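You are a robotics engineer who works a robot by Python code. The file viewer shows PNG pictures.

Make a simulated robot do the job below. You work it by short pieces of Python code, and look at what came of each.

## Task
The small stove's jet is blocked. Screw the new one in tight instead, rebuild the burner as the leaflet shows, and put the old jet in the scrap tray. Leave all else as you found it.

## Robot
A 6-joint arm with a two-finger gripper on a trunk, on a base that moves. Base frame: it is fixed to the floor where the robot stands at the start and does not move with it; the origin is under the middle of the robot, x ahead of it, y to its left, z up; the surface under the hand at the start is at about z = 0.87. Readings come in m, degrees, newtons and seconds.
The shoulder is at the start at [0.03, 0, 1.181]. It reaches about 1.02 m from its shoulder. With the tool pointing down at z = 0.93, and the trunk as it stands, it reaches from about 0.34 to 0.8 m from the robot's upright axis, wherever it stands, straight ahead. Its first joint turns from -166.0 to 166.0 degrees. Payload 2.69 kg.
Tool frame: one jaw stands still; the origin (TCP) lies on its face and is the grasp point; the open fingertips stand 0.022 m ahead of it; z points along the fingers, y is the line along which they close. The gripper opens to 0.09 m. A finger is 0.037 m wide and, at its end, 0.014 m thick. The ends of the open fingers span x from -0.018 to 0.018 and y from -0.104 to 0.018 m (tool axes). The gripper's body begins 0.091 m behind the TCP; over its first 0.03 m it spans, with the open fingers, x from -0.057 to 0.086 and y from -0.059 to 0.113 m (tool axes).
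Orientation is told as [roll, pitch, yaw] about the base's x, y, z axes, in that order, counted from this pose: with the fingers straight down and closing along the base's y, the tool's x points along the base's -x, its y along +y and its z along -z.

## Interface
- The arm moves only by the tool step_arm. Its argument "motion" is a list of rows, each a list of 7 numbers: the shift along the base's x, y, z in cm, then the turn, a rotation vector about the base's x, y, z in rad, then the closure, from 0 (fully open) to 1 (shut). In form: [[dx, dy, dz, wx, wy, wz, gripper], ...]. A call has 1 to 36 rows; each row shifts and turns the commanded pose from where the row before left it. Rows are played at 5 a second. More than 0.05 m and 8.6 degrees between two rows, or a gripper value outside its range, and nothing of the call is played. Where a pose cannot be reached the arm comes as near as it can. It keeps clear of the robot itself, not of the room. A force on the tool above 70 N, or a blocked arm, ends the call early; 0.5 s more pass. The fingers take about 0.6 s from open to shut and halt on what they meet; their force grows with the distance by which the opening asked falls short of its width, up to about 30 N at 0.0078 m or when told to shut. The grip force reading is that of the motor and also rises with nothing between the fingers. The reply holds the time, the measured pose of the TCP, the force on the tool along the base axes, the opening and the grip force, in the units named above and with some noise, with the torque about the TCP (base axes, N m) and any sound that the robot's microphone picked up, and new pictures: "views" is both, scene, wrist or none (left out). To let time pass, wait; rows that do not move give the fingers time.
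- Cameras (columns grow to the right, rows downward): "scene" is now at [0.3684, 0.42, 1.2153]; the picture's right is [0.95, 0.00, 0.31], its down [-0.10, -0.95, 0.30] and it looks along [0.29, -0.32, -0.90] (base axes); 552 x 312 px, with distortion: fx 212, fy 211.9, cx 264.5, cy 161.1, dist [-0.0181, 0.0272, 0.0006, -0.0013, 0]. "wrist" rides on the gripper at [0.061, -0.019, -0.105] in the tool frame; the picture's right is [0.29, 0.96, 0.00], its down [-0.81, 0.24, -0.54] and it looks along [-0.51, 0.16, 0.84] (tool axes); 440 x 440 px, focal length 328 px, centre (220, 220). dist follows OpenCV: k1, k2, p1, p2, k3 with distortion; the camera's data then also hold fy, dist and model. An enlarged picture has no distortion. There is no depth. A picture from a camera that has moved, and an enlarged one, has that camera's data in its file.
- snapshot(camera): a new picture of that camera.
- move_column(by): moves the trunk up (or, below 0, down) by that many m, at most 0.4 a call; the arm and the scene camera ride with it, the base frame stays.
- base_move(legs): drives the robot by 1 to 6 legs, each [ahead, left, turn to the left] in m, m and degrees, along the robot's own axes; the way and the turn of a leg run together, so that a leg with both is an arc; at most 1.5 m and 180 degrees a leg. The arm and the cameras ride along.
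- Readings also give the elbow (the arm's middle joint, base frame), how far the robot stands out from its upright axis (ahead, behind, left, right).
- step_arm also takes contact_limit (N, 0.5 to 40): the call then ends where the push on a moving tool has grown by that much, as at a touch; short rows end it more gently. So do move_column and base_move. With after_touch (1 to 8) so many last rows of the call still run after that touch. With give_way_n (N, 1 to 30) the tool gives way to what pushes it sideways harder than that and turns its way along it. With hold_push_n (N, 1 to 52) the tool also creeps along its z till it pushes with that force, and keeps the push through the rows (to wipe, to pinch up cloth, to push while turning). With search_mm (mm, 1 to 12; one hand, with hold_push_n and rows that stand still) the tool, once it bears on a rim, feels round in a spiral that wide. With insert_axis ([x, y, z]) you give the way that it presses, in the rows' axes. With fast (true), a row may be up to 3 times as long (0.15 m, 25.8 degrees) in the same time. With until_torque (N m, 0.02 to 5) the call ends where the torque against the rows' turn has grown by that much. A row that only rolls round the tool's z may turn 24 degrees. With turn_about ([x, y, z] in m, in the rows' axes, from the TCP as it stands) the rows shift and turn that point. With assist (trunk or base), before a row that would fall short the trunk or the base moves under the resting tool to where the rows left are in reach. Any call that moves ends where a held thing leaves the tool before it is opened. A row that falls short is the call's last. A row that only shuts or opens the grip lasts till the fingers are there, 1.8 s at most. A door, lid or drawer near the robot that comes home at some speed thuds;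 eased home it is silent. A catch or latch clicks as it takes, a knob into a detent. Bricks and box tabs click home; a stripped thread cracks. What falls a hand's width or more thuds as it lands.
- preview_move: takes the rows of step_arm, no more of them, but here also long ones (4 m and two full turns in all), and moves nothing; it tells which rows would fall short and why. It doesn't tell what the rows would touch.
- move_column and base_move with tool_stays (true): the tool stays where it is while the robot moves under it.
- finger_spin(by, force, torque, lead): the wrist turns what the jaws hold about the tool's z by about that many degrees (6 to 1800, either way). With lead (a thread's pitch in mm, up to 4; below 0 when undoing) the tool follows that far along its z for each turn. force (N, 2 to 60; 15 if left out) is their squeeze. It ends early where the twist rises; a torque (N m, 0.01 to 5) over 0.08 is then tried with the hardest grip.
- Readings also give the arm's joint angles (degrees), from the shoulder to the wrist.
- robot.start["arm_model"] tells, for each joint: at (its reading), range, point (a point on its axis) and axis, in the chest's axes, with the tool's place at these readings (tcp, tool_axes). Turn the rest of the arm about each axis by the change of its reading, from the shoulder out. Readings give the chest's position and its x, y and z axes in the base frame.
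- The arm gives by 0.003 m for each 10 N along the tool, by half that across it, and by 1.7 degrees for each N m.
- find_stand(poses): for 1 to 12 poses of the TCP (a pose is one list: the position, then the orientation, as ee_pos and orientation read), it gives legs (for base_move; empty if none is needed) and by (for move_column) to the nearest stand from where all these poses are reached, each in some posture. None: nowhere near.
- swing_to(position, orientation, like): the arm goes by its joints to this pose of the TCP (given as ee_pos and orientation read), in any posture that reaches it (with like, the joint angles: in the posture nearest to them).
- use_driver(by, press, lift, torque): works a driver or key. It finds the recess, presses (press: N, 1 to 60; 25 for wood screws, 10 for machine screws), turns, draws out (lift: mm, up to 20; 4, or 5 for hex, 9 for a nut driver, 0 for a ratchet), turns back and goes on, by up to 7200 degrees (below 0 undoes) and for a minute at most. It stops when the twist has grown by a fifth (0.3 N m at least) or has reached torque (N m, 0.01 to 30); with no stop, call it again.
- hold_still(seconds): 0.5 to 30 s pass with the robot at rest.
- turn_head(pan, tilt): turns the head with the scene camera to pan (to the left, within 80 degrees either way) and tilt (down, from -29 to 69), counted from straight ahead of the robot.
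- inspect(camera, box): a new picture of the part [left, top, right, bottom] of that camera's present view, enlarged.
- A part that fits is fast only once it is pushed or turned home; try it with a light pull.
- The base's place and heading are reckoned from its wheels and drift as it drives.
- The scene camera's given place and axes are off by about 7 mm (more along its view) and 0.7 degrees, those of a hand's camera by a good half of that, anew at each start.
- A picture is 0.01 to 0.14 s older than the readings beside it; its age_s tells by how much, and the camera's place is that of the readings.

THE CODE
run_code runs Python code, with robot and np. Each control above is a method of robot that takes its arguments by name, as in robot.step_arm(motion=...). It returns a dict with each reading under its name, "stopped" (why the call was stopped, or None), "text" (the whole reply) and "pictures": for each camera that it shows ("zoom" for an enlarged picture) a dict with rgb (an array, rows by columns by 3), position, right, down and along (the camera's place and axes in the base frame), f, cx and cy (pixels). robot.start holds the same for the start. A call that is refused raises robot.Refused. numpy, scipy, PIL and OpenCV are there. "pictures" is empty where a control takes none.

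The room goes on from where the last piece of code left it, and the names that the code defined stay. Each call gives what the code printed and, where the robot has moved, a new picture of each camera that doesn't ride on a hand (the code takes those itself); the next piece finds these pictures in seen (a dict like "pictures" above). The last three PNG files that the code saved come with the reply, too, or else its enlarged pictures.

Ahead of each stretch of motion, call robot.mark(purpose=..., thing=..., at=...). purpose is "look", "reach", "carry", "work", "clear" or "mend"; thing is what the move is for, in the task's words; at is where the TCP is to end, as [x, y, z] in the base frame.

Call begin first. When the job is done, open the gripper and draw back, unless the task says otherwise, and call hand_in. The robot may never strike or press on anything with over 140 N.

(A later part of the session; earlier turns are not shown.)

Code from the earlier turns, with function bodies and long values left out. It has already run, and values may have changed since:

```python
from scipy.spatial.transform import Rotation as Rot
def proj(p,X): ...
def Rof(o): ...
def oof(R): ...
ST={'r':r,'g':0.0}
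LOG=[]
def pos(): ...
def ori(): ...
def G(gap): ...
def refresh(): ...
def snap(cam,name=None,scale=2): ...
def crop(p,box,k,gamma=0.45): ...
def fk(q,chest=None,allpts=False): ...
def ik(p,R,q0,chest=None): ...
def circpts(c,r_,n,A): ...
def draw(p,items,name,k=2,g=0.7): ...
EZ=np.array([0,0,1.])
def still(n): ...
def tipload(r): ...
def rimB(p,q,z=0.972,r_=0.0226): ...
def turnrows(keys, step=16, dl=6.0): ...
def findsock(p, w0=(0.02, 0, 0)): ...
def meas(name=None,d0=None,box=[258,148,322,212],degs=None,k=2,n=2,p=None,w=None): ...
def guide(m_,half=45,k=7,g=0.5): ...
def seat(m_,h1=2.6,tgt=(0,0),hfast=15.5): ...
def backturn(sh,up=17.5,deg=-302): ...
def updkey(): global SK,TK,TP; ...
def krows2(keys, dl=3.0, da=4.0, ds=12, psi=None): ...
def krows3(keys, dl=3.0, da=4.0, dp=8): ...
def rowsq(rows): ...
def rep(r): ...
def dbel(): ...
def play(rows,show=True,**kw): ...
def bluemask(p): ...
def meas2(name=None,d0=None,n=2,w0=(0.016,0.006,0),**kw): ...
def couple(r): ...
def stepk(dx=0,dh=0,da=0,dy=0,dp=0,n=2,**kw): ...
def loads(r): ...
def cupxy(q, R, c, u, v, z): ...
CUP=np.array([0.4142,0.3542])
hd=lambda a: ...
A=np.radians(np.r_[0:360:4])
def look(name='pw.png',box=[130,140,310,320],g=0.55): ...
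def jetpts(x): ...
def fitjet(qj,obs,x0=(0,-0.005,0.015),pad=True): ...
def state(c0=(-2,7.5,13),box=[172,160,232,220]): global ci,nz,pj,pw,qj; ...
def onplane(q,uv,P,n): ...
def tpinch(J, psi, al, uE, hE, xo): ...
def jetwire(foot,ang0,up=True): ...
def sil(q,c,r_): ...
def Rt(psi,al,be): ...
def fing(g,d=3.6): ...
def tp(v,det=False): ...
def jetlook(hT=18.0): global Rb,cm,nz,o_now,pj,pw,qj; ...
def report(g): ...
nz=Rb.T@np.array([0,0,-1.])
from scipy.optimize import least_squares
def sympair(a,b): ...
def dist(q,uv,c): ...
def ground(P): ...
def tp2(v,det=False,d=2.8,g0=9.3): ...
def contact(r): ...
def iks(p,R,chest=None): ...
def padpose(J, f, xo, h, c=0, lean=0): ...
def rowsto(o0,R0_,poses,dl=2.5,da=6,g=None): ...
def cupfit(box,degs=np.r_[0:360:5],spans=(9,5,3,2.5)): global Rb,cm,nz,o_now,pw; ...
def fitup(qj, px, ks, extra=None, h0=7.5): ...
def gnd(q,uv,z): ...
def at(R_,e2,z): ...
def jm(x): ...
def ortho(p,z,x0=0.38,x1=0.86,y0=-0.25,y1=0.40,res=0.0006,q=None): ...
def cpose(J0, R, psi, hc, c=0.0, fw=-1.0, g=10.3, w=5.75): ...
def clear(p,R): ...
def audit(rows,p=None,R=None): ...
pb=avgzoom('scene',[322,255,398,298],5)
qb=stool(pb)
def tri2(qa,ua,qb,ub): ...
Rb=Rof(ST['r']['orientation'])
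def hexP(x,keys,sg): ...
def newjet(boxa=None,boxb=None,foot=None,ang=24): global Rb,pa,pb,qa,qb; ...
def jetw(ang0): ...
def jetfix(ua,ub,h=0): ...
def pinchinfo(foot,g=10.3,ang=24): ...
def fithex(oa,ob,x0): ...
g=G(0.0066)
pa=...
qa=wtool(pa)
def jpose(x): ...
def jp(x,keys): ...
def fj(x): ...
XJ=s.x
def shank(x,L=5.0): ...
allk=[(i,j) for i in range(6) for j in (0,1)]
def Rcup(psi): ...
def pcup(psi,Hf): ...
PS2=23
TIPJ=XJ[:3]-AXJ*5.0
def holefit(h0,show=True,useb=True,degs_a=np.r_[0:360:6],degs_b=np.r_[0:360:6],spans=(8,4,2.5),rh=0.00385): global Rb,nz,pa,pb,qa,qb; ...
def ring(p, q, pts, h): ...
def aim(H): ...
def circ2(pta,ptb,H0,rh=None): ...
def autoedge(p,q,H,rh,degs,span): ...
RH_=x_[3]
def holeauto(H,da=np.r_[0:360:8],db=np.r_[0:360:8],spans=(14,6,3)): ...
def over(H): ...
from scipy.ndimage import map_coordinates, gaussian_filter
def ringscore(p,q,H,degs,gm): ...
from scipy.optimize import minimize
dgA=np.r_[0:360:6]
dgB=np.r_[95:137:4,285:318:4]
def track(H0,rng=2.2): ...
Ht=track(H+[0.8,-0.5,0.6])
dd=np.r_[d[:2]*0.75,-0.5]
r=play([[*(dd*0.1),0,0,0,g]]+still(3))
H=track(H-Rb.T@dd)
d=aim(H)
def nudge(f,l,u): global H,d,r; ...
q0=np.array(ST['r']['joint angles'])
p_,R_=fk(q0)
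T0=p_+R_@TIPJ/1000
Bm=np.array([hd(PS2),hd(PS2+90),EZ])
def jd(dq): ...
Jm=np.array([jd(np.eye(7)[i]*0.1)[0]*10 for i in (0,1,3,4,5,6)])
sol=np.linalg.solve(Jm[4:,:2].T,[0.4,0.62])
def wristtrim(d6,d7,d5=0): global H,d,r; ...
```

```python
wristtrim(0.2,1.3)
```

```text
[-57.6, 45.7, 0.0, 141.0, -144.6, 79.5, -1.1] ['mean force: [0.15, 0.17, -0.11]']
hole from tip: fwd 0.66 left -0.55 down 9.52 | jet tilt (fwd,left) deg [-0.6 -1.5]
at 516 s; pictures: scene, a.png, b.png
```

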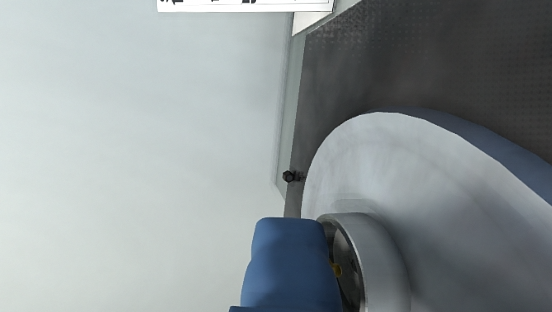

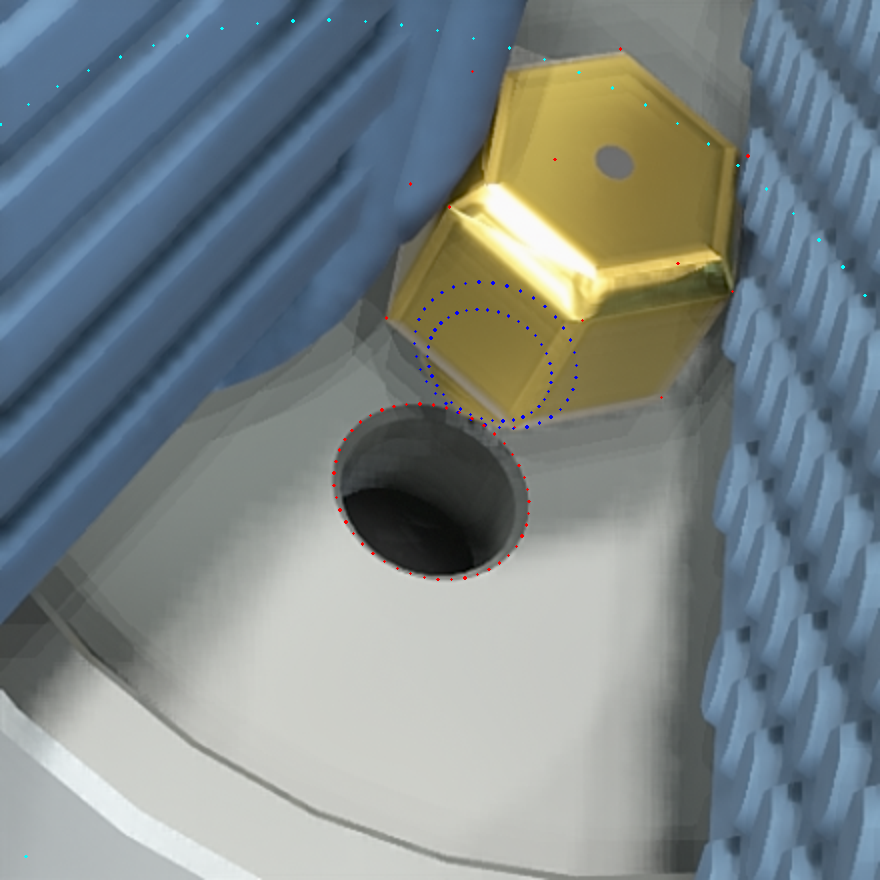

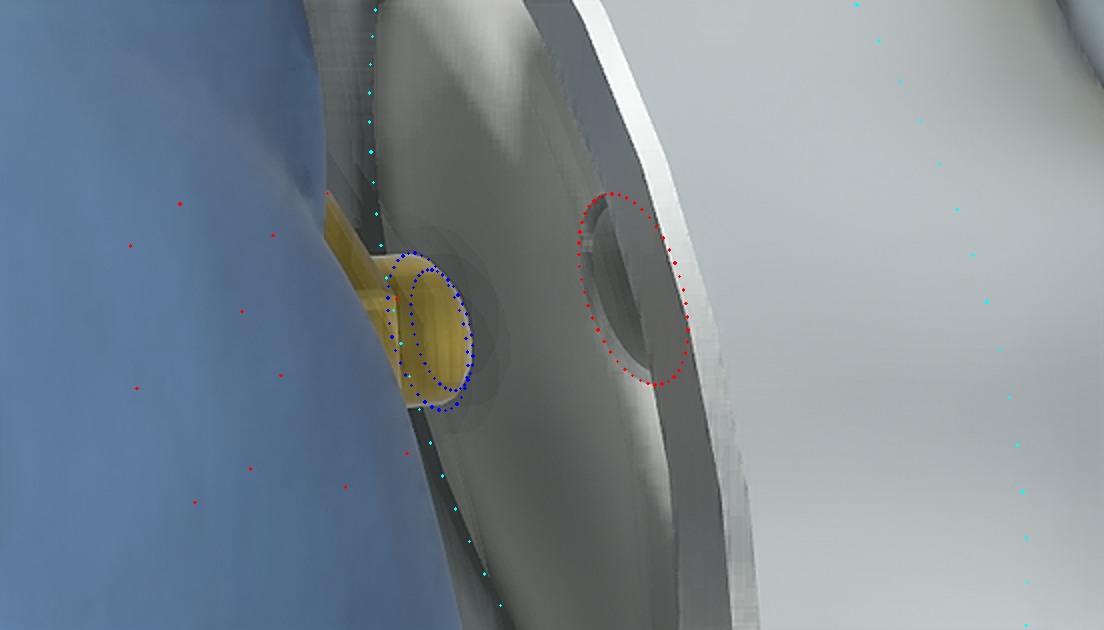

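```python
def err(): return d@hd(PS2),d@hd(PS2+90)+0.2,-d[2]-9.0
for it in range(5):
    f_,l_,u_=err()
    if abs(f_)<0.33 and abs(l_)<0.35 and -0.8<u_<0.9: break
    nudge(0.65*f_,0.65*l_,-0.6*u_)
print(np.round(err(),2))
```

```text
[-57.5, 45.9, 0.0, 140.8, -144.7, 79.5, -1.2] ['mean force: [-0.2, -0.46, -0.21]']
hole from tip: fwd 0.75 left -0.55 down 10.39 | jet tilt (fwd,left) deg [-0.5 -1.5]
[-57.3, 46.0, 0.0, 140.8, -144.9, 79.5, -1.2] ['mean force: [-0.03, 0.28, -0.8]']
hole from tip: fwd -1.30 left 0.42 down 8.14 | jet tilt (fwd,left) deg [-0.5 -1.5]
[-57.5, 45.9, 0.0, 140.9, -144.7, 79.5, -1.2] ['mean force: [0.11, 0.39, -0.13]']
hole from tip: fwd 0.94 left -0.62 down 10.55 | jet tilt (fwd,left) deg [-0.5 -1.5]
[-57.4, 46.0, 0.0, 140.8, -144.8, 79.6, -1.1] ['mean force: [0.26, -0.21, -0.1]']
hole from tip: fwd 0.75 left -0.35 down 9.22 | jet tilt (fwd,left) deg [-0.5 -1.5]
[-57.2, 46.1, 0.0, 140.8, -145.0, 79.6, -1.1] ['mean force: [-0.12, 0.25, 0.19]']
hole from tip: fwd -0.42 left 0.48 down 8.40 | jet tilt (fwd,left) deg [-0.5 -1.5]
[-0.42  0.68 -0.6 ]
at 520 s; pictures: scene, a.png, b.png
```

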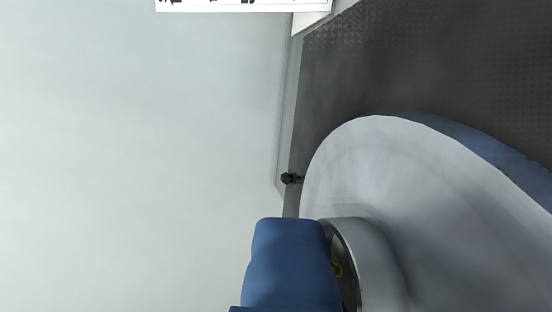

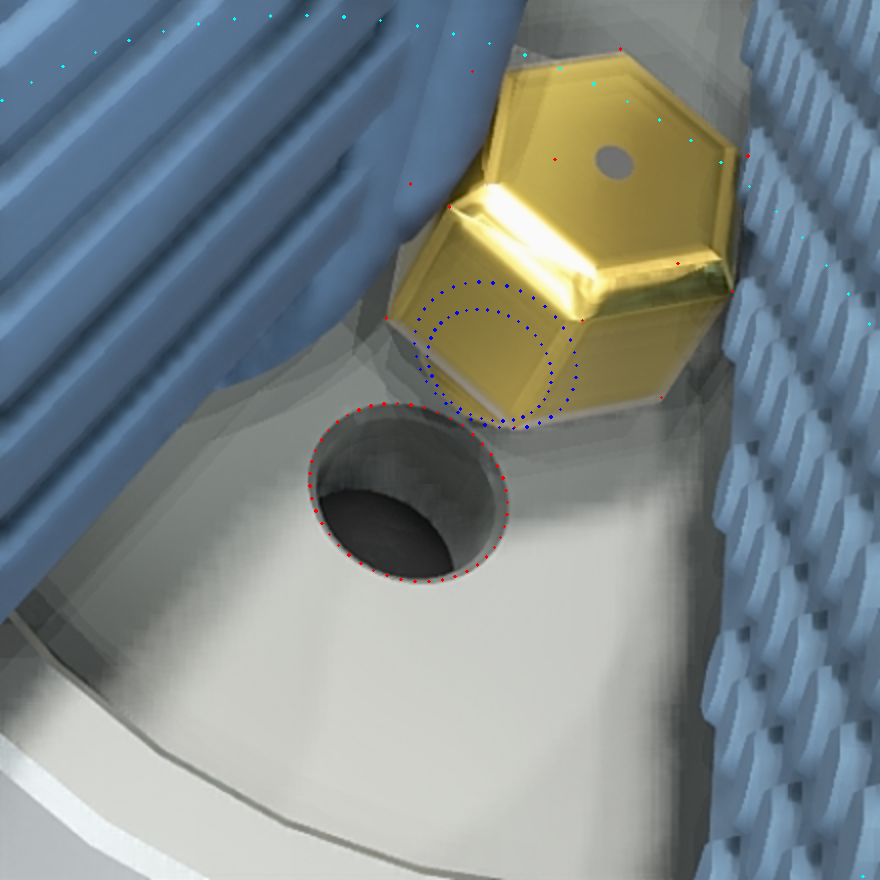

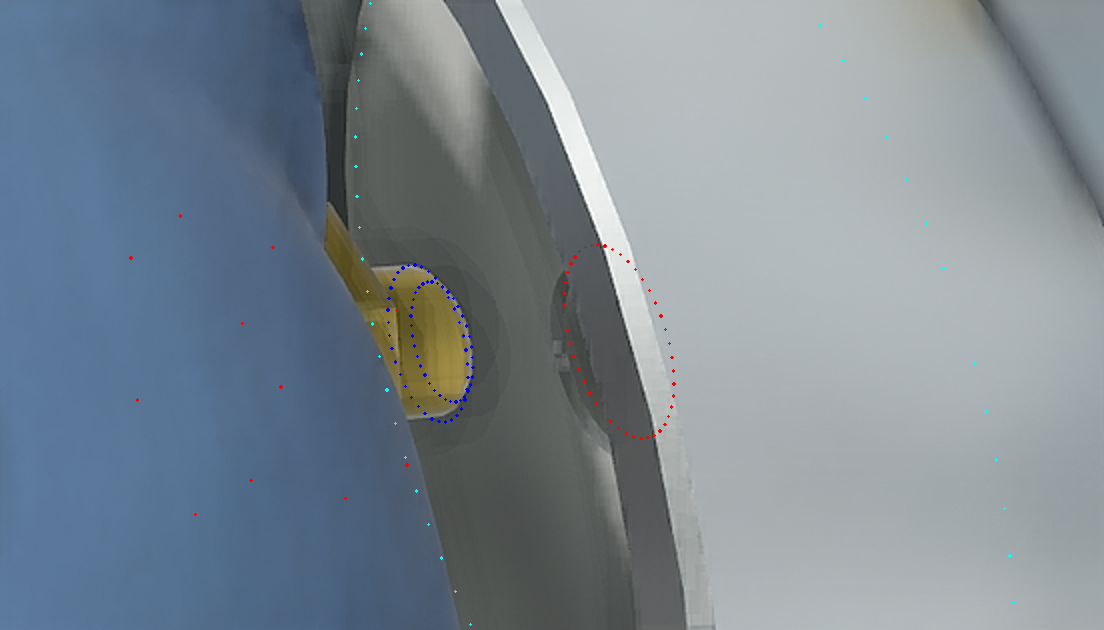

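```python
import inspect as _i
holefit(H)
print(H, TIPJ, RH_)
d=aim(H)
crop(pa,[0,0,440,440],2,0.7).save('a.png'); crop(pb,[0,0,pb['rgb'].shape[1],pb['rgb'].shape[0]],2,0.7).save('b.png')
print(pa['rgb'].shape,pb['rgb'].shape)
```

```text
[-33.1185  -7.4676   7.7141] [-25.0112  -6.2493   5.7879] 3.7581062347672156
hole from tip: fwd -0.40 left 0.49 down 8.40 | jet tilt (fwd,left) deg [-0.6 -1.6]
(440, 440, 3) (315, 552, 3)
at 520 s; pictures: a.png, b.png
```

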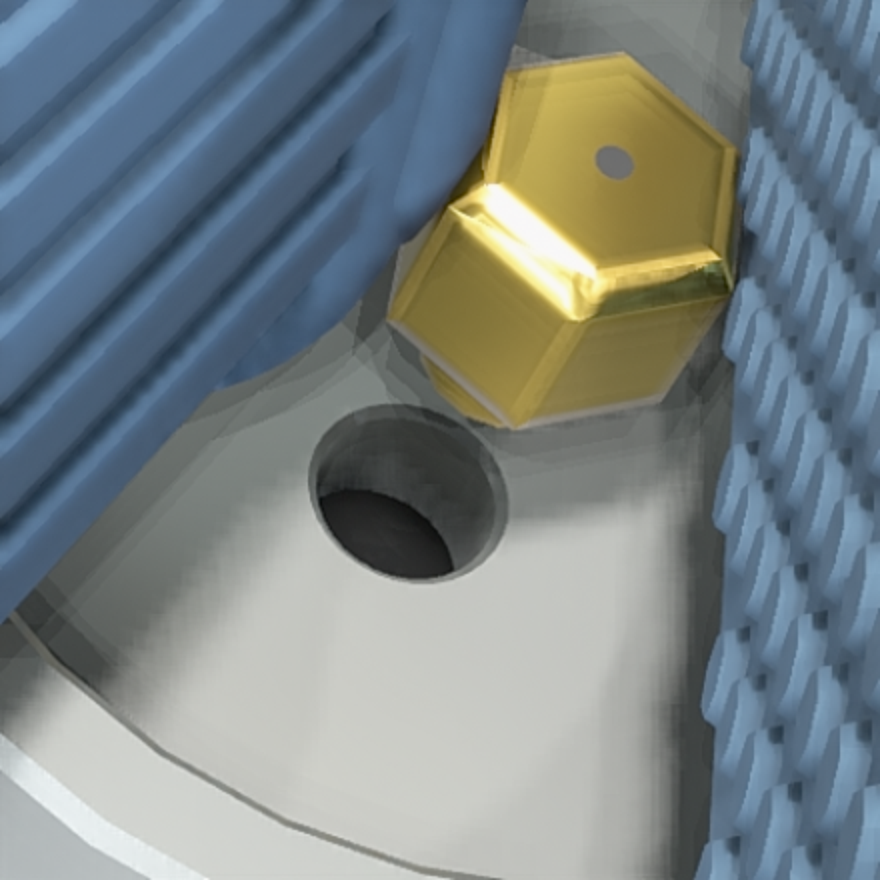

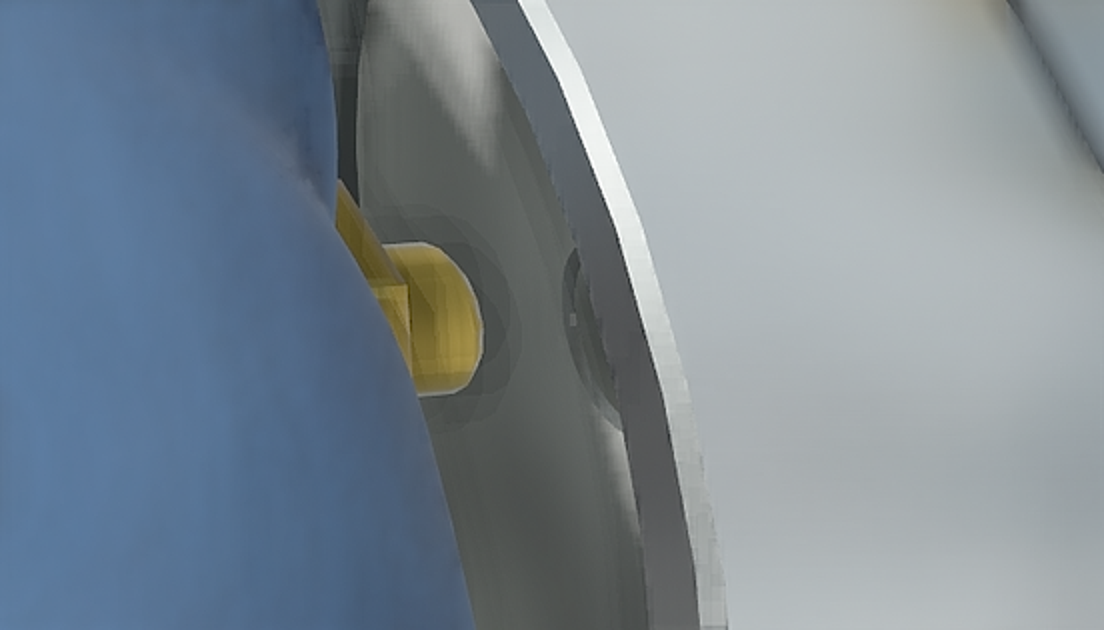

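```python
crop(pb,[260,110,330,230],8,0.6).save('c.png')
pta=np.array([(308,480),(320,435),(350,410),(385,403),(430,407),(470,428),(497,465),(508,510),(495,552),(465,575),(420,583),(380,575),(340,548),(315,515)],float)
ptb=np.array([(578,248),(568,262),(563,285),(563,310),(568,340),(578,370),(595,402),(612,422),(624,432)],float)
x,e=circ2(pta,ptb,H,RH_); print(x,e); Hm=x[:3]; aim(Hm); over(Hm)
x2,e=circ2(pta,ptb,H,None); print(x2,e); aim(x2[:3])
```

```text
[-32.2639  -7.588    6.7048   3.85  ] 0.10724749498279301
hole from tip: fwd -1.14 left 0.71 down 7.31 | jet tilt (fwd,left) deg [-0.6 -1.6]
[-32.2893  -7.5832   6.7333   3.7981] 0.08238677708864933
hole from tip: fwd -1.11 left 0.70 down 7.34 | jet tilt (fwd,left) deg [-0.6 -1.6]
at 520 s; pictures: c.png, a.png, b.png
```

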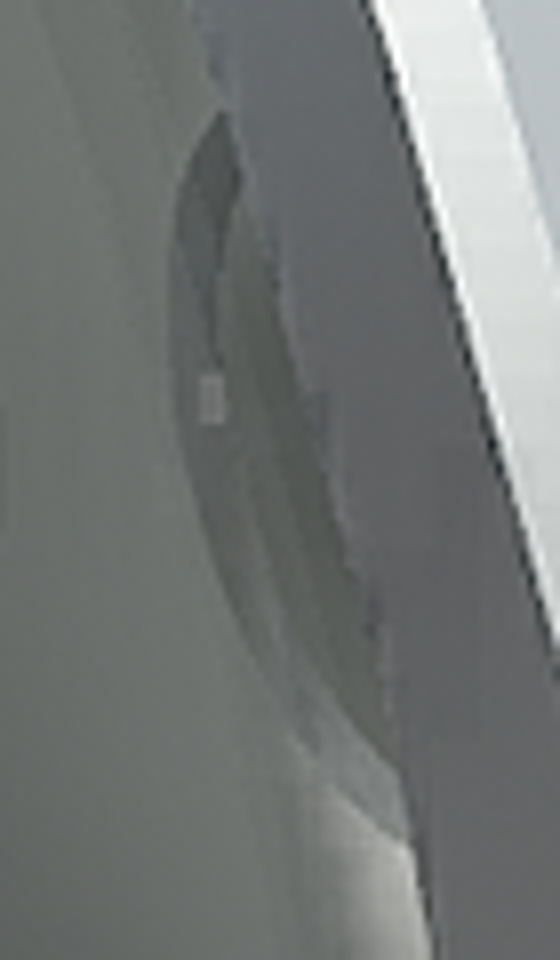

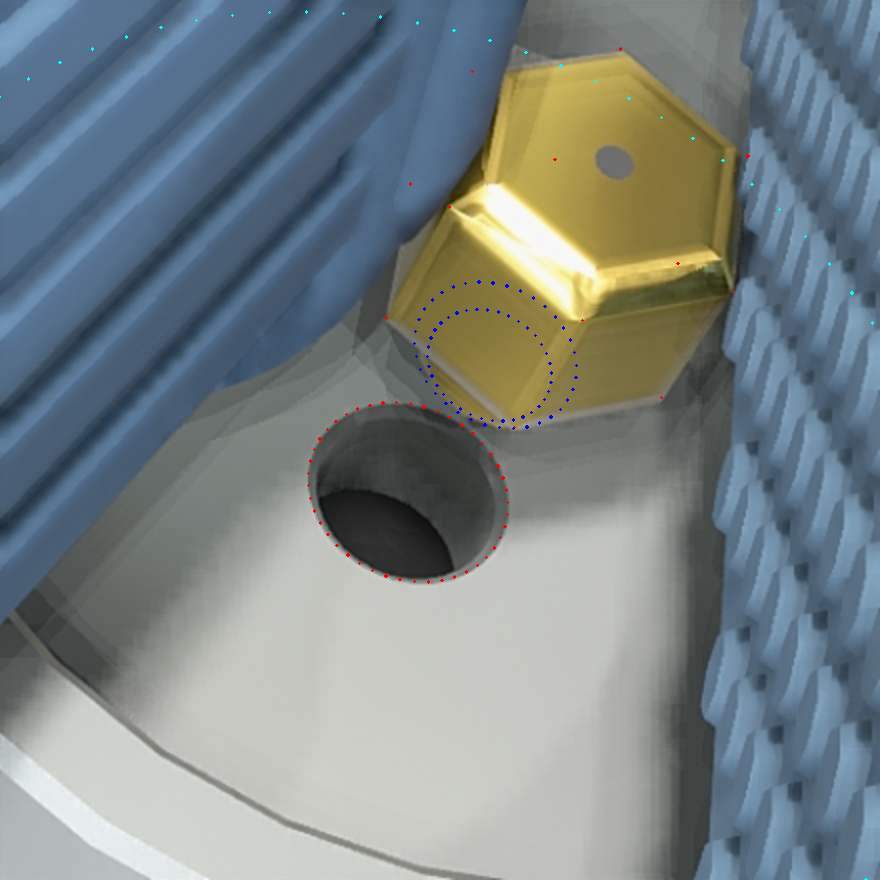

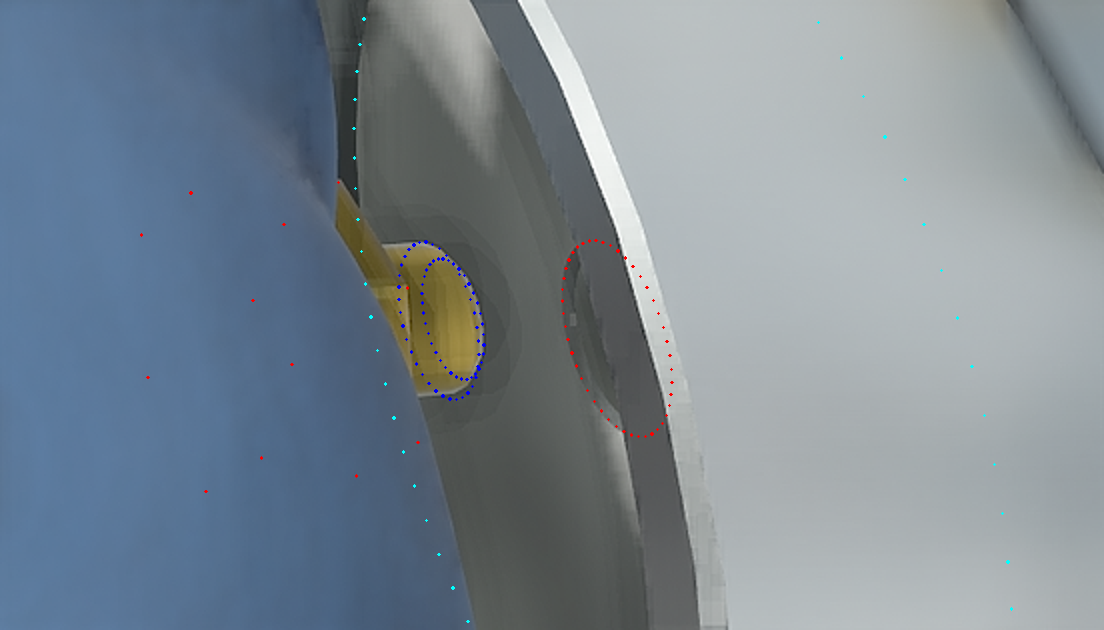

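```python
H=Hm.copy(); d=aim(H)
robot.mark(purpose='carry',thing='new jet',at=[0.414,0.351,0.992])
nudge(-0.55,0.45,1.0)
print(err())
```

```text
hole from tip: fwd -1.14 left 0.71 down 7.31 | jet tilt (fwd,left) deg [-0.6 -1.6]
[-57.5, 46.0, 0.0, 140.9, -144.8, 79.6, -1.1] ['mean force: [-0.04, -0.48, -0.08]']
hole from tip: fwd 0.07 left 0.09 down 8.10 | jet tilt (fwd,left) deg [-0.5 -1.5]
(np.float64(0.0654370128480178), np.float64(0.2850242571975481), np.float64(-0.8964387102184403))
at 521 s; pictures: scene, a.png, b.png
```

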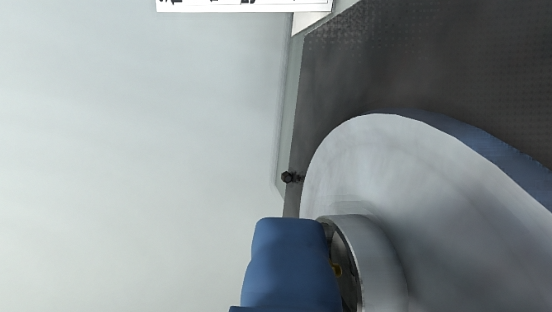

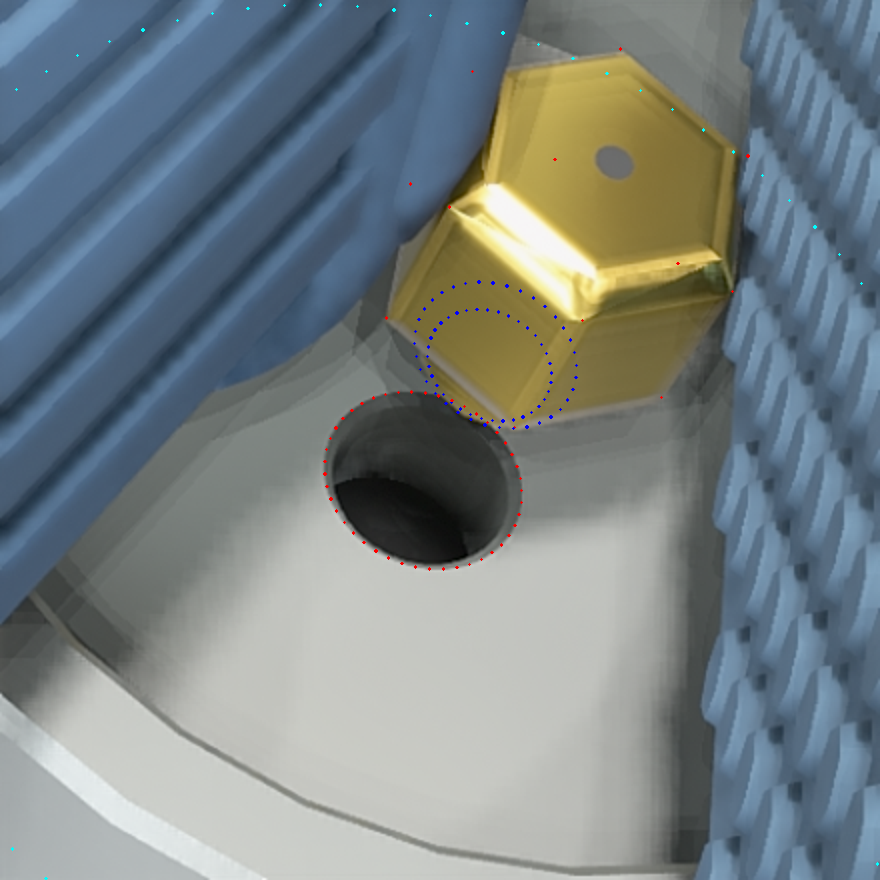

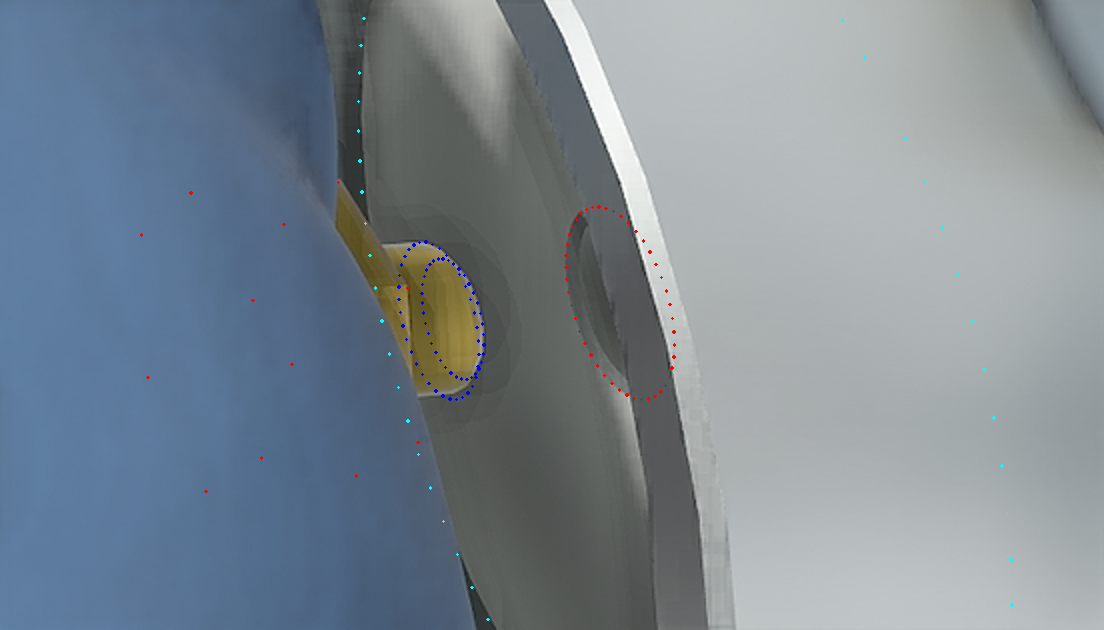

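```python
r=robot.hold_still(seconds=1.5); print(r['text'])
for l in LOG[-12:]:
    print([x for x in l.split('\n') if x.startswith('mean') or x.startswith('ee_pos')])
```

```text
t: 522.0
ee_pos: [0.4145, 0.3494, 0.9903]
orientation: [17.6, 73.0, -140.4]
wrist_force: [0.3, 0.1, -0.2]
mean force: [0.01, 0.01, -0.05]
wrist_torque: [0.0, -0.01, -0.01]
finger_gap: 0.0091
finger_force: 7.0
joint angles: [-57.4, 46.0, 0.0, 140.9, -144.8, 79.6, -1.1]
elbow: [0.2016, 0.2671, 1.4351]
trunk travel left (down, up): [-0.25, 0.29]
robot x, y, heading: [0.0003, -0.0028, -0.2]
stands out: [0.442, 0.27, 0.38, 0.27]
chest position: [0.0025, 0.0022, 1.1819]
chest axes: [[1.0, 0.0, -0.0018], [0.0, 1.0, -0.0021], [0.0018, 0.0021, 1.0]]
head pan, tilt: [5.0, 19.9]
['ee_pos: [0.413, 0.3505, 0.991]', 'mean force: [-0.17, -0.12, 0.06]']
['ee_pos: [0.413, 0.3505, 0.991]', 'mean force: [0.25, 0.03, -0.09]']
['ee_pos: [0.4155, 0.3516, 0.9923]', 'mean force: [0.02, -0.01, -0.01]']
['ee_pos: [0.4132, 0.3504, 0.9913]', 'mean force: [-0.1, -0.13, -0.31]']
['ee_pos: [0.4131, 0.349, 0.9904]', 'mean force: [-0.37, -0.08, -0.56]']
['ee_pos: [0.4131, 0.3496, 0.9921]', 'mean force: [0.15, 0.17, -0.11]']
['ee_pos: [0.4142, 0.3503, 0.9912]', 'mean force: [-0.2, -0.46, -0.21]']
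['ee_pos: [0.4152, 0.3494, 0.9908]', 'mean force: [-0.03, 0.28, -0.8]']
['ee_pos: [0.4133, 0.3496, 0.9914]', 'mean force: [0.11, 0.39, -0.13]']
['ee_pos: [0.4137, 0.3501, 0.9901]', 'mean force: [0.26, -0.21, -0.1]']
['ee_pos: [0.4147, 0.3498, 0.9907]', 'mean force: [-0.12, 0.25, 0.19]']
['ee_pos: [0.4144, 0.3494, 0.9904]', 'mean force: [-0.04, -0.48, -0.08]']
at 522 s; pictures: scene
```

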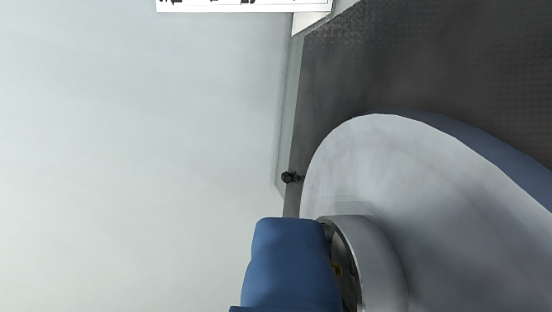

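```python
holefit(H); H=track(H); d=aim(H)
e=err(); print(e)
if abs(e[0])<0.35 and abs(e[1])<0.4:
    robot.mark(purpose='carry',thing='new jet',at=[0.4145,0.3495,0.9905])
    g=G(0.0097); r=play([[0,0,0,0,0,0,g]]*3)
    holefit(H)
```

```text
hole from tip: fwd -0.01 left 0.18 down 8.07 | jet tilt (fwd,left) deg [-0.6 -1.5]
(np.float64(-0.009980114401372612), np.float64(0.38472691262671815), np.float64(-0.9324313078716209))
t: 523.1 | ee_pos: [0.4145, 0.3492, 0.9903] | orientation: [17.6, 72.9, -140.4] | wrist_force: [0.4, 0.7, 0.7] | wrist_torque: [0.0, -0.01, 0.04] | finger_gap: 0.0094 | finger_force: 0.1 | joint angles: [-57.4, 45.8, 0.0, 140.9, -144.8, 79.4, -1.2]
   > mean force: [0.42, -0.95, 1.51]
   > joints allow a turn about the tool's z of: [170.0, -170.0]
at 523 s; pictures: scene, a.png, b.png
```

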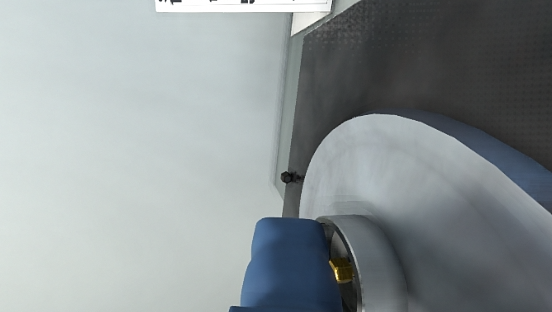

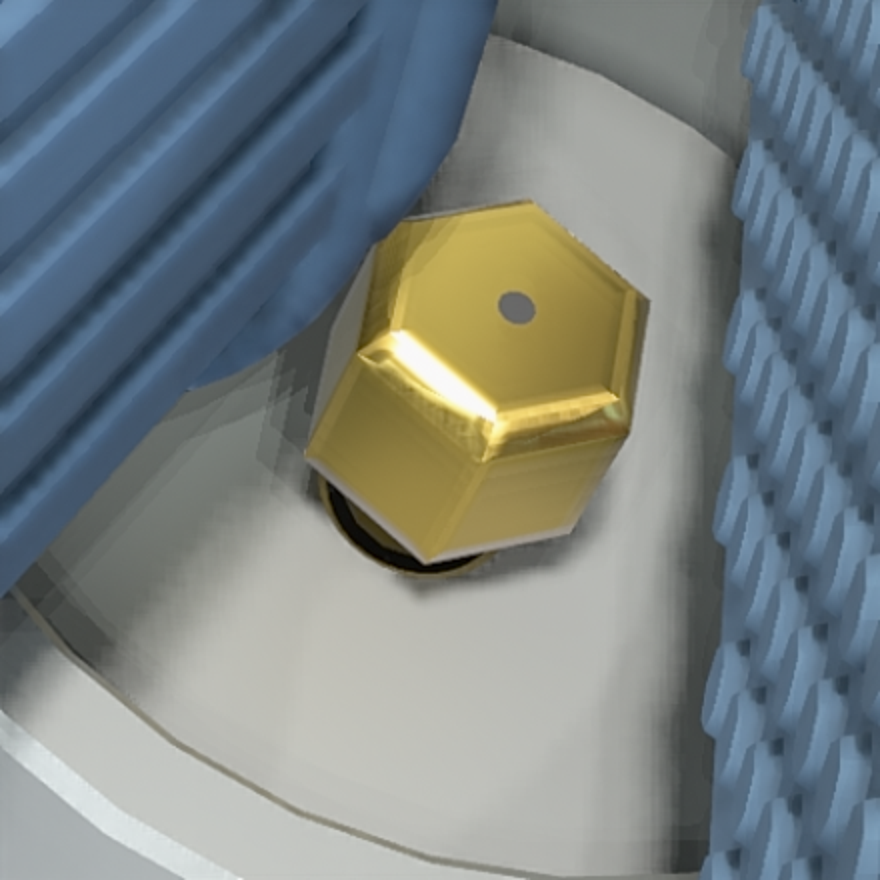

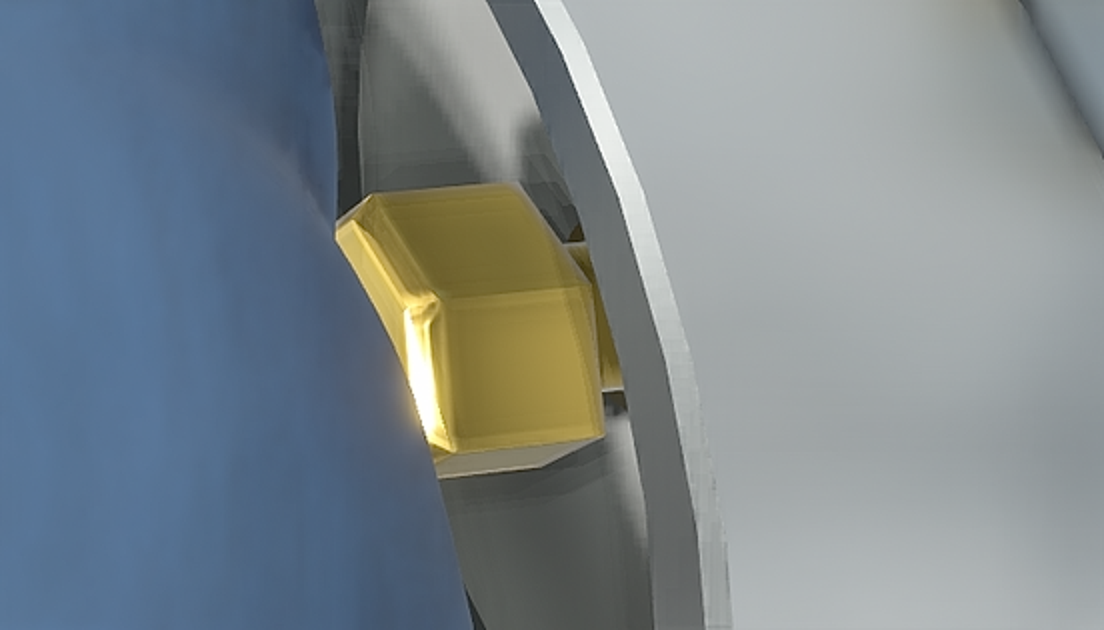

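```python
print(np.c_[np.array(allk),proj(qa,jp(XJ,allk)/1000)*2,proj(qb,jp(XJ,allk)/1000)*2].round(0))
```

```text
[[  0.   0. 387. 330. 357. 487.]
 [  0.   1. 449. 220. 206. 503.]
 [  1.   0. 515. 440. 418. 453.]
 [  1.   1. 582. 333. 262. 469.]
 [  2.   0. 661. 410. 408. 299.]
 [  2.   1. 733. 304. 253. 312.]
 [  3.   0. 678. 276. 338. 193.]
 [  3.   1. 748. 169. 191. 204.]
 [  4.   0. 555. 172. 284. 235.]
 [  4.   1. 621.  62. 142. 246.]
 [  5.   0. 411. 196. 292. 375.]
 [  5.   1. 473.  84. 148. 388.]]
at 523 s; pictures: none, as the robot has not moved
```

```python
ka={(0,0):(305,457),(0,1):(357,355),(1,0):(428,563),(1,1):(487,461),(2,0):(572,531),(2,1):(630,433),(3,1):(650,300),(4,1):(531,199)}
kb={(1,0):(605,436),(1,1):(455,452),(2,0):(592,283),(2,1):(441,298),(3,0):(520,183),(3,1):(372,194),(0,0):(540,468),(4,1):(335,234)}
def f_(x):
    x=np.r_[x,8.1]
    return np.r_[(proj(qa,jp(x,list(ka))/1000)*2-np.array(list(ka.values()))).ravel(),(proj(qb,jp(x,list(kb))/1000)*2-np.array(list(kb.values()))).ravel()]
s=least_squares(f_,np.r_[XJ[:3]+Rb.T@[0,0,-9.5],XJ[3:6]],loss='soft_l1'); XN=np.r_[s.x,8.1]; print(XN,np.abs(s.fun).max())
Rj=Rb@jpose(XN); print('axis',Rj[:,2],'corner heading',np.degrees(np.arctan2(Rj[1,0],Rj[0,0]))%60)
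dd=Rb@(XN[:3]-H); print('foot from hole centre',dd, dd@hd(PS2), dd@hd(PS2+90))
print('hole in base',pos()+Rb@H/1000, CUP)
for p_,q_,n_ in ((pa,qa,'a.png'),(pb,qb,'b.png')):
    draw(p_,[(proj(q_,jp(XN,allk)/1000),'red'),(proj(q_,circpts(H/1000,RH_/1000,nz,A[::2])),'cyan')],n_,2,0.7)
print(ST['cmd'],pos(),oof(ST['cmdR']),ori())
```

```text
[-28.6673  -6.8962   7.0027 109.8944  -1.8898   0.9356   8.1   ] 12.579668764854432
axis [ 0.0073 -0.002   1.    ] corner heading 23.594676966403682
foot from hole centre [0.1173 0.1779 4.175 ] 0.17750378925527255 0.11792323681002811
hole in base [0.4089 0.3508 0.9563] [0.4142 0.3542]
[0.4145 0.3492 0.9906] [0.4119 0.3475 0.9904] [  17.5966   72.9217 -140.7796] [  17.5841   72.7945 -140.4753]
at 523 s; pictures: a.png, b.png
```

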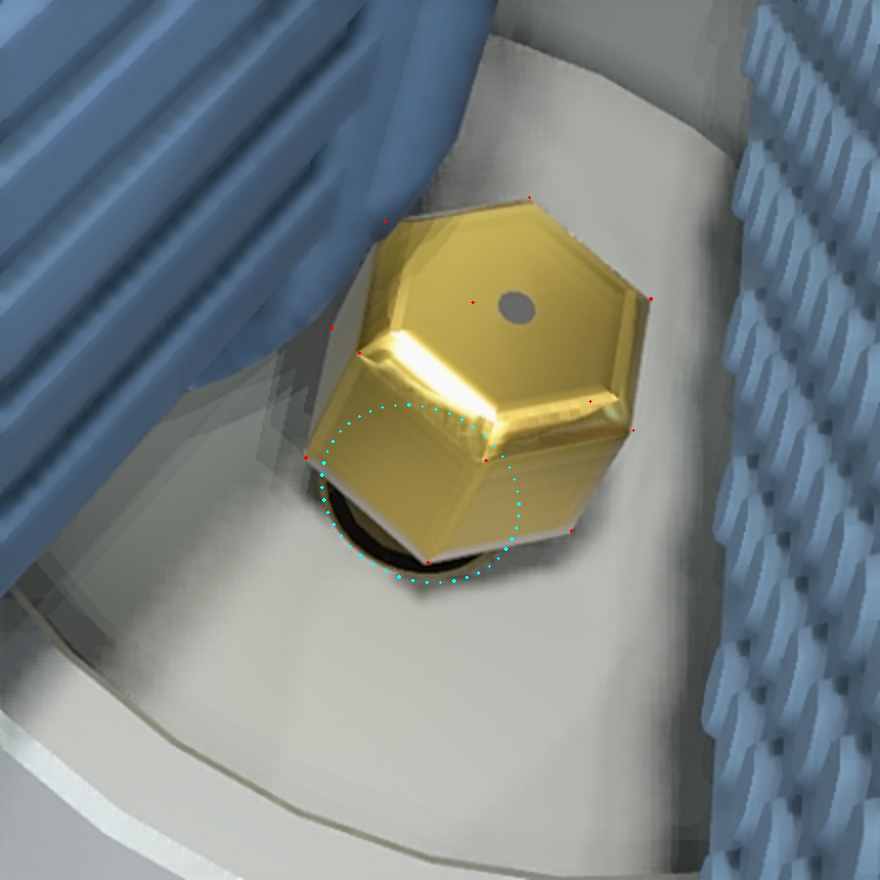

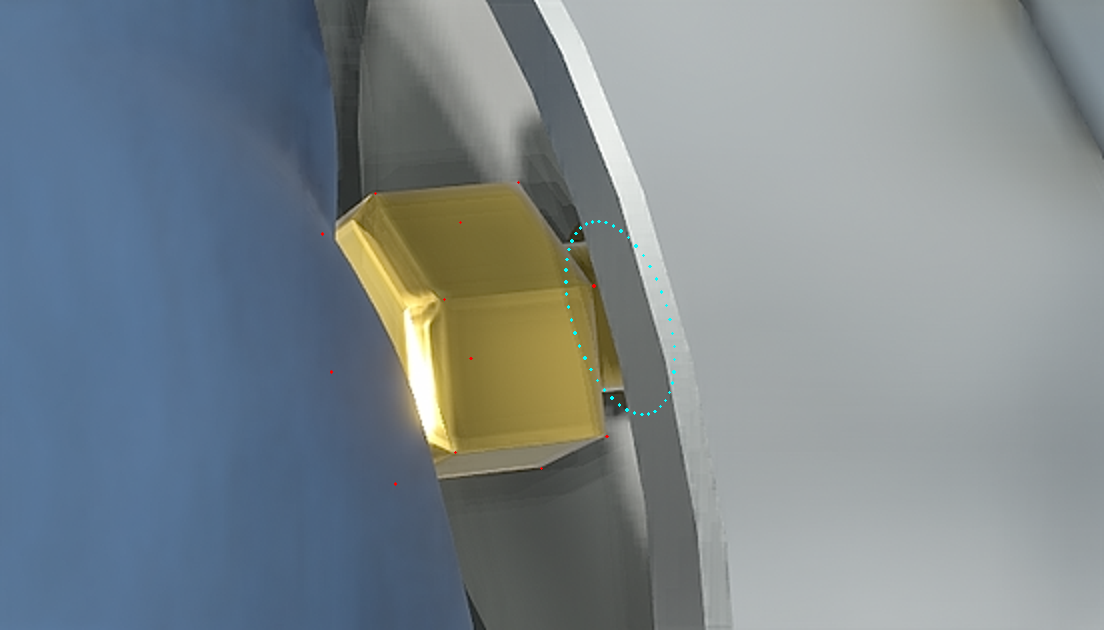

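```python
JH=23.6
q0=np.array(ST['r']['joint angles']); p0,Ra=fk(q0); print(p0,pos(),ST['cmd'])
KEYC=np.array([0.7464,0.050]); Rk=Rof([0,0,113.7]); ph=np.r_[KEYC+0.013*Rk[:2,1],1.032]
print([q.round(0) for q in iks(ph,Rk)])
qa_,_=ik(p0+[0,0,0.06],Ra,q0)
qb_=[q for q in iks(ph+[0,0,0.05],Rk) if abs(q[4])<20 and q[5]>0][0]; print(qa_.round(0),qb_.round(0))
def jpath(qa_,qb_,n,lift=0.0):
    out=[]
    for t in np.linspace(0,1,n+1):
        p,R=fk(qa_+(qb_-qa_)*t); out.append((p+[0,0,lift*np.sin(np.pi*t)],R))
    return out
P=jpath(qa_,qb_,12)
for p,R in P: print(p.round(3),oof(R).round(0),{k:int(v*1000) for k,v in clear(p,R).items()})
```

```text
[0.413  0.3483 0.9961] [0.4119 0.3475 0.9904] [0.4145 0.3492 0.9906]
[array([  -4.,   54.,    0.,   62.,   -0.,   65., -110.])]
[ -57.   35.    0.  144. -144.   73.   -6.] [  -4.   51.    0.   59.   -0.   70. -110.]
[0.413 0.348 1.056] [  18.   73. -140.] {'stove': 64, 'cup': 58, 'crown': 56, 'tray': 198, 'key': 331, 'leaflet': 274, 'counter': 153}
[0.478 0.311 1.071] [  36.   75. -137.] {'stove': 73, 'cup': 67, 'crown': 84, 'tray': 189, 'key': 296, 'leaflet': 208, 'counter': 162}
[0.528 0.264 1.081] [  47.   74. -141.] {'stove': 81, 'cup': 79, 'crown': 97, 'tray': 190, 'key': 236, 'leaflet': 156, 'counter': 170}
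[0.563 0.215 1.087] [  50.   72. -152.] {'stove': 87, 'cup': 95, 'crown': 105, 'tray': 185, 'key': 187, 'leaflet': 117, 'counter': 176}
[0.586 0.167 1.087] [  47.   69. -169.] {'stove': 92, 'cup': 111, 'crown': 128, 'tray': 177, 'key': 146, 'leaflet': 112, 'counter': 180}
[0.6   0.125 1.081] [ 41.  65. 173.] {'stove': 105, 'cup': 131, 'crown': 170, 'tray': 169, 'key': 105, 'leaflet': 117, 'counter': 173}
[0.608 0.092 1.072] [ 35.  58. 157.] {'stove': 121, 'cup': 161, 'crown': 222, 'tray': 157, 'key': 83, 'leaflet': 118, 'counter': 162}
[0.616 0.069 1.062] [ 30.  50. 143.] {'stove': 141, 'cup': 201, 'crown': 281, 'tray': 144, 'key': 73, 'leaflet': 104, 'counter': 150}
[0.626 0.056 1.053] [ 25.  41. 133.] {'stove': 164, 'cup': 244, 'crown': 340, 'tray': 135, 'key': 65, 'leaflet': 87, 'counter': 140}
[0.642 0.05  1.047] [ 21.  30. 124.] {'stove': 189, 'cup': 283, 'crown': 384, 'tray': 134, 'key': 51, 'leaflet': 73, 'counter': 136}
[0.666 0.049 1.049] [ 15.  20. 118.] {'stove': 220, 'cup': 317, 'crown': 412, 'tray': 142, 'key': 30, 'leaflet': 60, 'counter': 141}
[0.697 0.048 1.06 ] [  8.   9. 115.] {'stove': 256, 'cup': 351, 'crown': 440, 'tray': 164, 'key': 33, 'leaflet': 46, 'counter': 158}
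[0.734 0.045 1.082] [ -0.  -0. 114.] {'stove': 278, 'cup': 380, 'crown': 474, 'tray': 202, 'key': 65, 'leaflet': 34, 'counter': 189}
at 523 s; pictures: none, as the robot has not moved
```

```python
def sm(x): x=np.clip(x,0,1); return x*x*(3-2*x)
def trap(x,a=0.25):
    x=np.clip(x,0,1); v=1/(1-a)
    return np.where(x<a,v*x*x/(2*a),np.where(x>1-a,1-v*(1-x)**2/(2*a),v*(x-a/2)))
def posesrows(Ps,gs):
    return [[*((Ps[i+1][0]-Ps[i][0])*100),*Rot.from_matrix(Ps[i+1][1]@Ps[i][1].T).as_rotvec(),gs[i+1]] for i in range(len(Ps)-1)]
n=34; Ps=[]; gs=[]
pA,RA=fk(qa_); pB,RB=fk(qb_); offA=ST['cmd']+[0,0,0.06]-pA; offB=ph+[0,0,0.05]-pB; dRA=Rot.from_matrix(ST['cmdR']@RA.T).as_rotvec(); dRB=Rot.from_matrix(Rk@RB.T).as_rotvec()
for s_ in np.linspace(0,1,n+1):
    u=float(trap((s_-0.08)/0.87,0.2)); p,R=fk(qa_+(qb_-qa_)*u)
    p=p+offA*(1-u)+offB*u+[0,0,-0.06*(1-sm(s_/0.25))-0.05*sm((s_-0.8)/0.2)+0.025*np.sin(np.pi*u**2.2)]
    Ps.append((p,Rot.from_rotvec(dRA*(1-u)+dRB*u).as_matrix()@R)); gs.append(g+(G(0.036)-g)*sm((s_-0.4)/0.4))
rows=posesrows(Ps,gs); a_=np.array(rows)
print(np.linalg.norm(a_[:,:3],axis=1).max(),np.degrees(np.linalg.norm(a_[:,3:6],axis=1)).max()); print(a_[:5].round(3))
audit(rows); print(rowsq(rows)[::4].round(0))
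print(robot.preview_move(motion=a_.tolist())['text'])
```

```text
3.4348816896663292 7.408095452994718
[[ 0.     0.     0.23  -0.    -0.    -0.     0.892]
 [ 0.     0.     0.611 -0.    -0.    -0.     0.892]
 [ 0.024 -0.011  0.88  -0.    -0.    -0.001  0.892]
 [ 0.474 -0.212  1.129 -0.003 -0.007 -0.016  0.892]
 [ 1.059 -0.508  1.295 -0.008 -0.014 -0.037  0.892]]
   stove    1    8   16   27   39   51   62   70   75   80   84   88   92   99  108  117  127  138  150  163  175  187  200  213  228  244  258  263  266  267  268  267  265  264
     cup   -1    4   13   21   32   47   61   61   69   80   89   98  108  119  131  145  162  183  205  227  249  269  287  303  320  338  352  360  365  367  367  365  363  362
   crown   12   13   19   29   41   56   71   83   91   96  102  108  121  141  163  189  217  247  279  311  341  367  389  404  415  426  438  449  456  461  463  463  461  461
    tray  157  160  165  170  175  179  182  185  186  189  187  183  181  180  178  175  171  167  162  159  157  156  156  157  160  165  171  178  180  179  176  171  165  163
     key  323  324  324  323  319  310  300  284  253  224  199  179  160  137  117  102   92   86   82   79   75   70   63   55   47   42   43   47   46   43   34   25   18   15
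 leaflet  272  272  272  267  256  240  219  197  174  144  122  113  111  111  114  118  122  118  110  103   96   89   83   76   68   60   53   50   45   39   31   25   22   22
 counter   90   97  105  116  128  140  151  159  164  169  173  177  181  184  182  180  177  174  170  166  163  161  159  159  161  164  168  172  171  166  158  150  142  140
[[ -57.   45.    0.  141. -145.   79.   -1.]
 [ -56.   39.    0.  141. -142.   75.   -6.]
 [ -50.   37.    0.  132. -123.   72.  -21.]
 [ -41.   39.    0.  118.  -99.   72.  -39.]
 [ -32.   41.    0.  103.  -75.   72.  -57.]
 [ -23.   43.    0.   89.  -50.   73.  -75.]
 [ -14.   46.    0.   74.  -26.   73.  -92.]
 [  -6.   50.    0.   63.   -6.   70. -106.]
 [  -4.   52.    0.   62.   -0.   65. -110.]]
every row is in reach
at 523 s; pictures: scene
```

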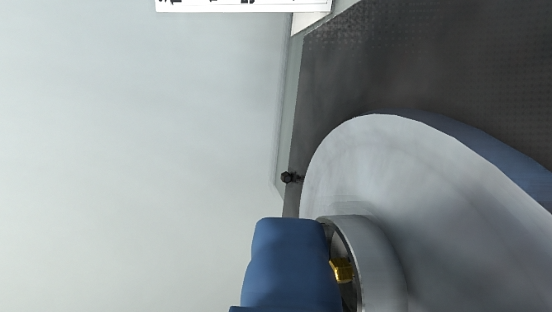

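```python
robot.mark(purpose='reach',thing='socket key',at=[0.738,0.047,0.9835])
r=play(rows+[[0,0,0,0,0,0,rows[-1][6]]])
g=ST['g']; print(refresh(),ST['cmd'])
pw=snap('wrist','w.png'); pS=snap('scene','s.png')
```

```text
t: 530.7 | ee_pos: [0.7318, 0.0458, 1.0316] | orientation: [0.1, 0.4, 113.9] | wrist_force: [-0.4, 0.0, -0.5] | wrist_torque: [0.02, 0.0, 0.0] | finger_gap: 0.0357 | finger_force: 0.1 | joint angles: [-3.9, 52.0, 0.0, 63.6, -0.5, 64.1, -109.8]
   > joints allow a turn about the tool's z of: [280.0, -60.0]
(array([0.7322, 0.0451, 1.0328]), array([  0.0885,   0.3907, 113.962 ])) [0.7345 0.0448 1.032 ]
at 531 s; pictures: scene, w.png, s.png
```

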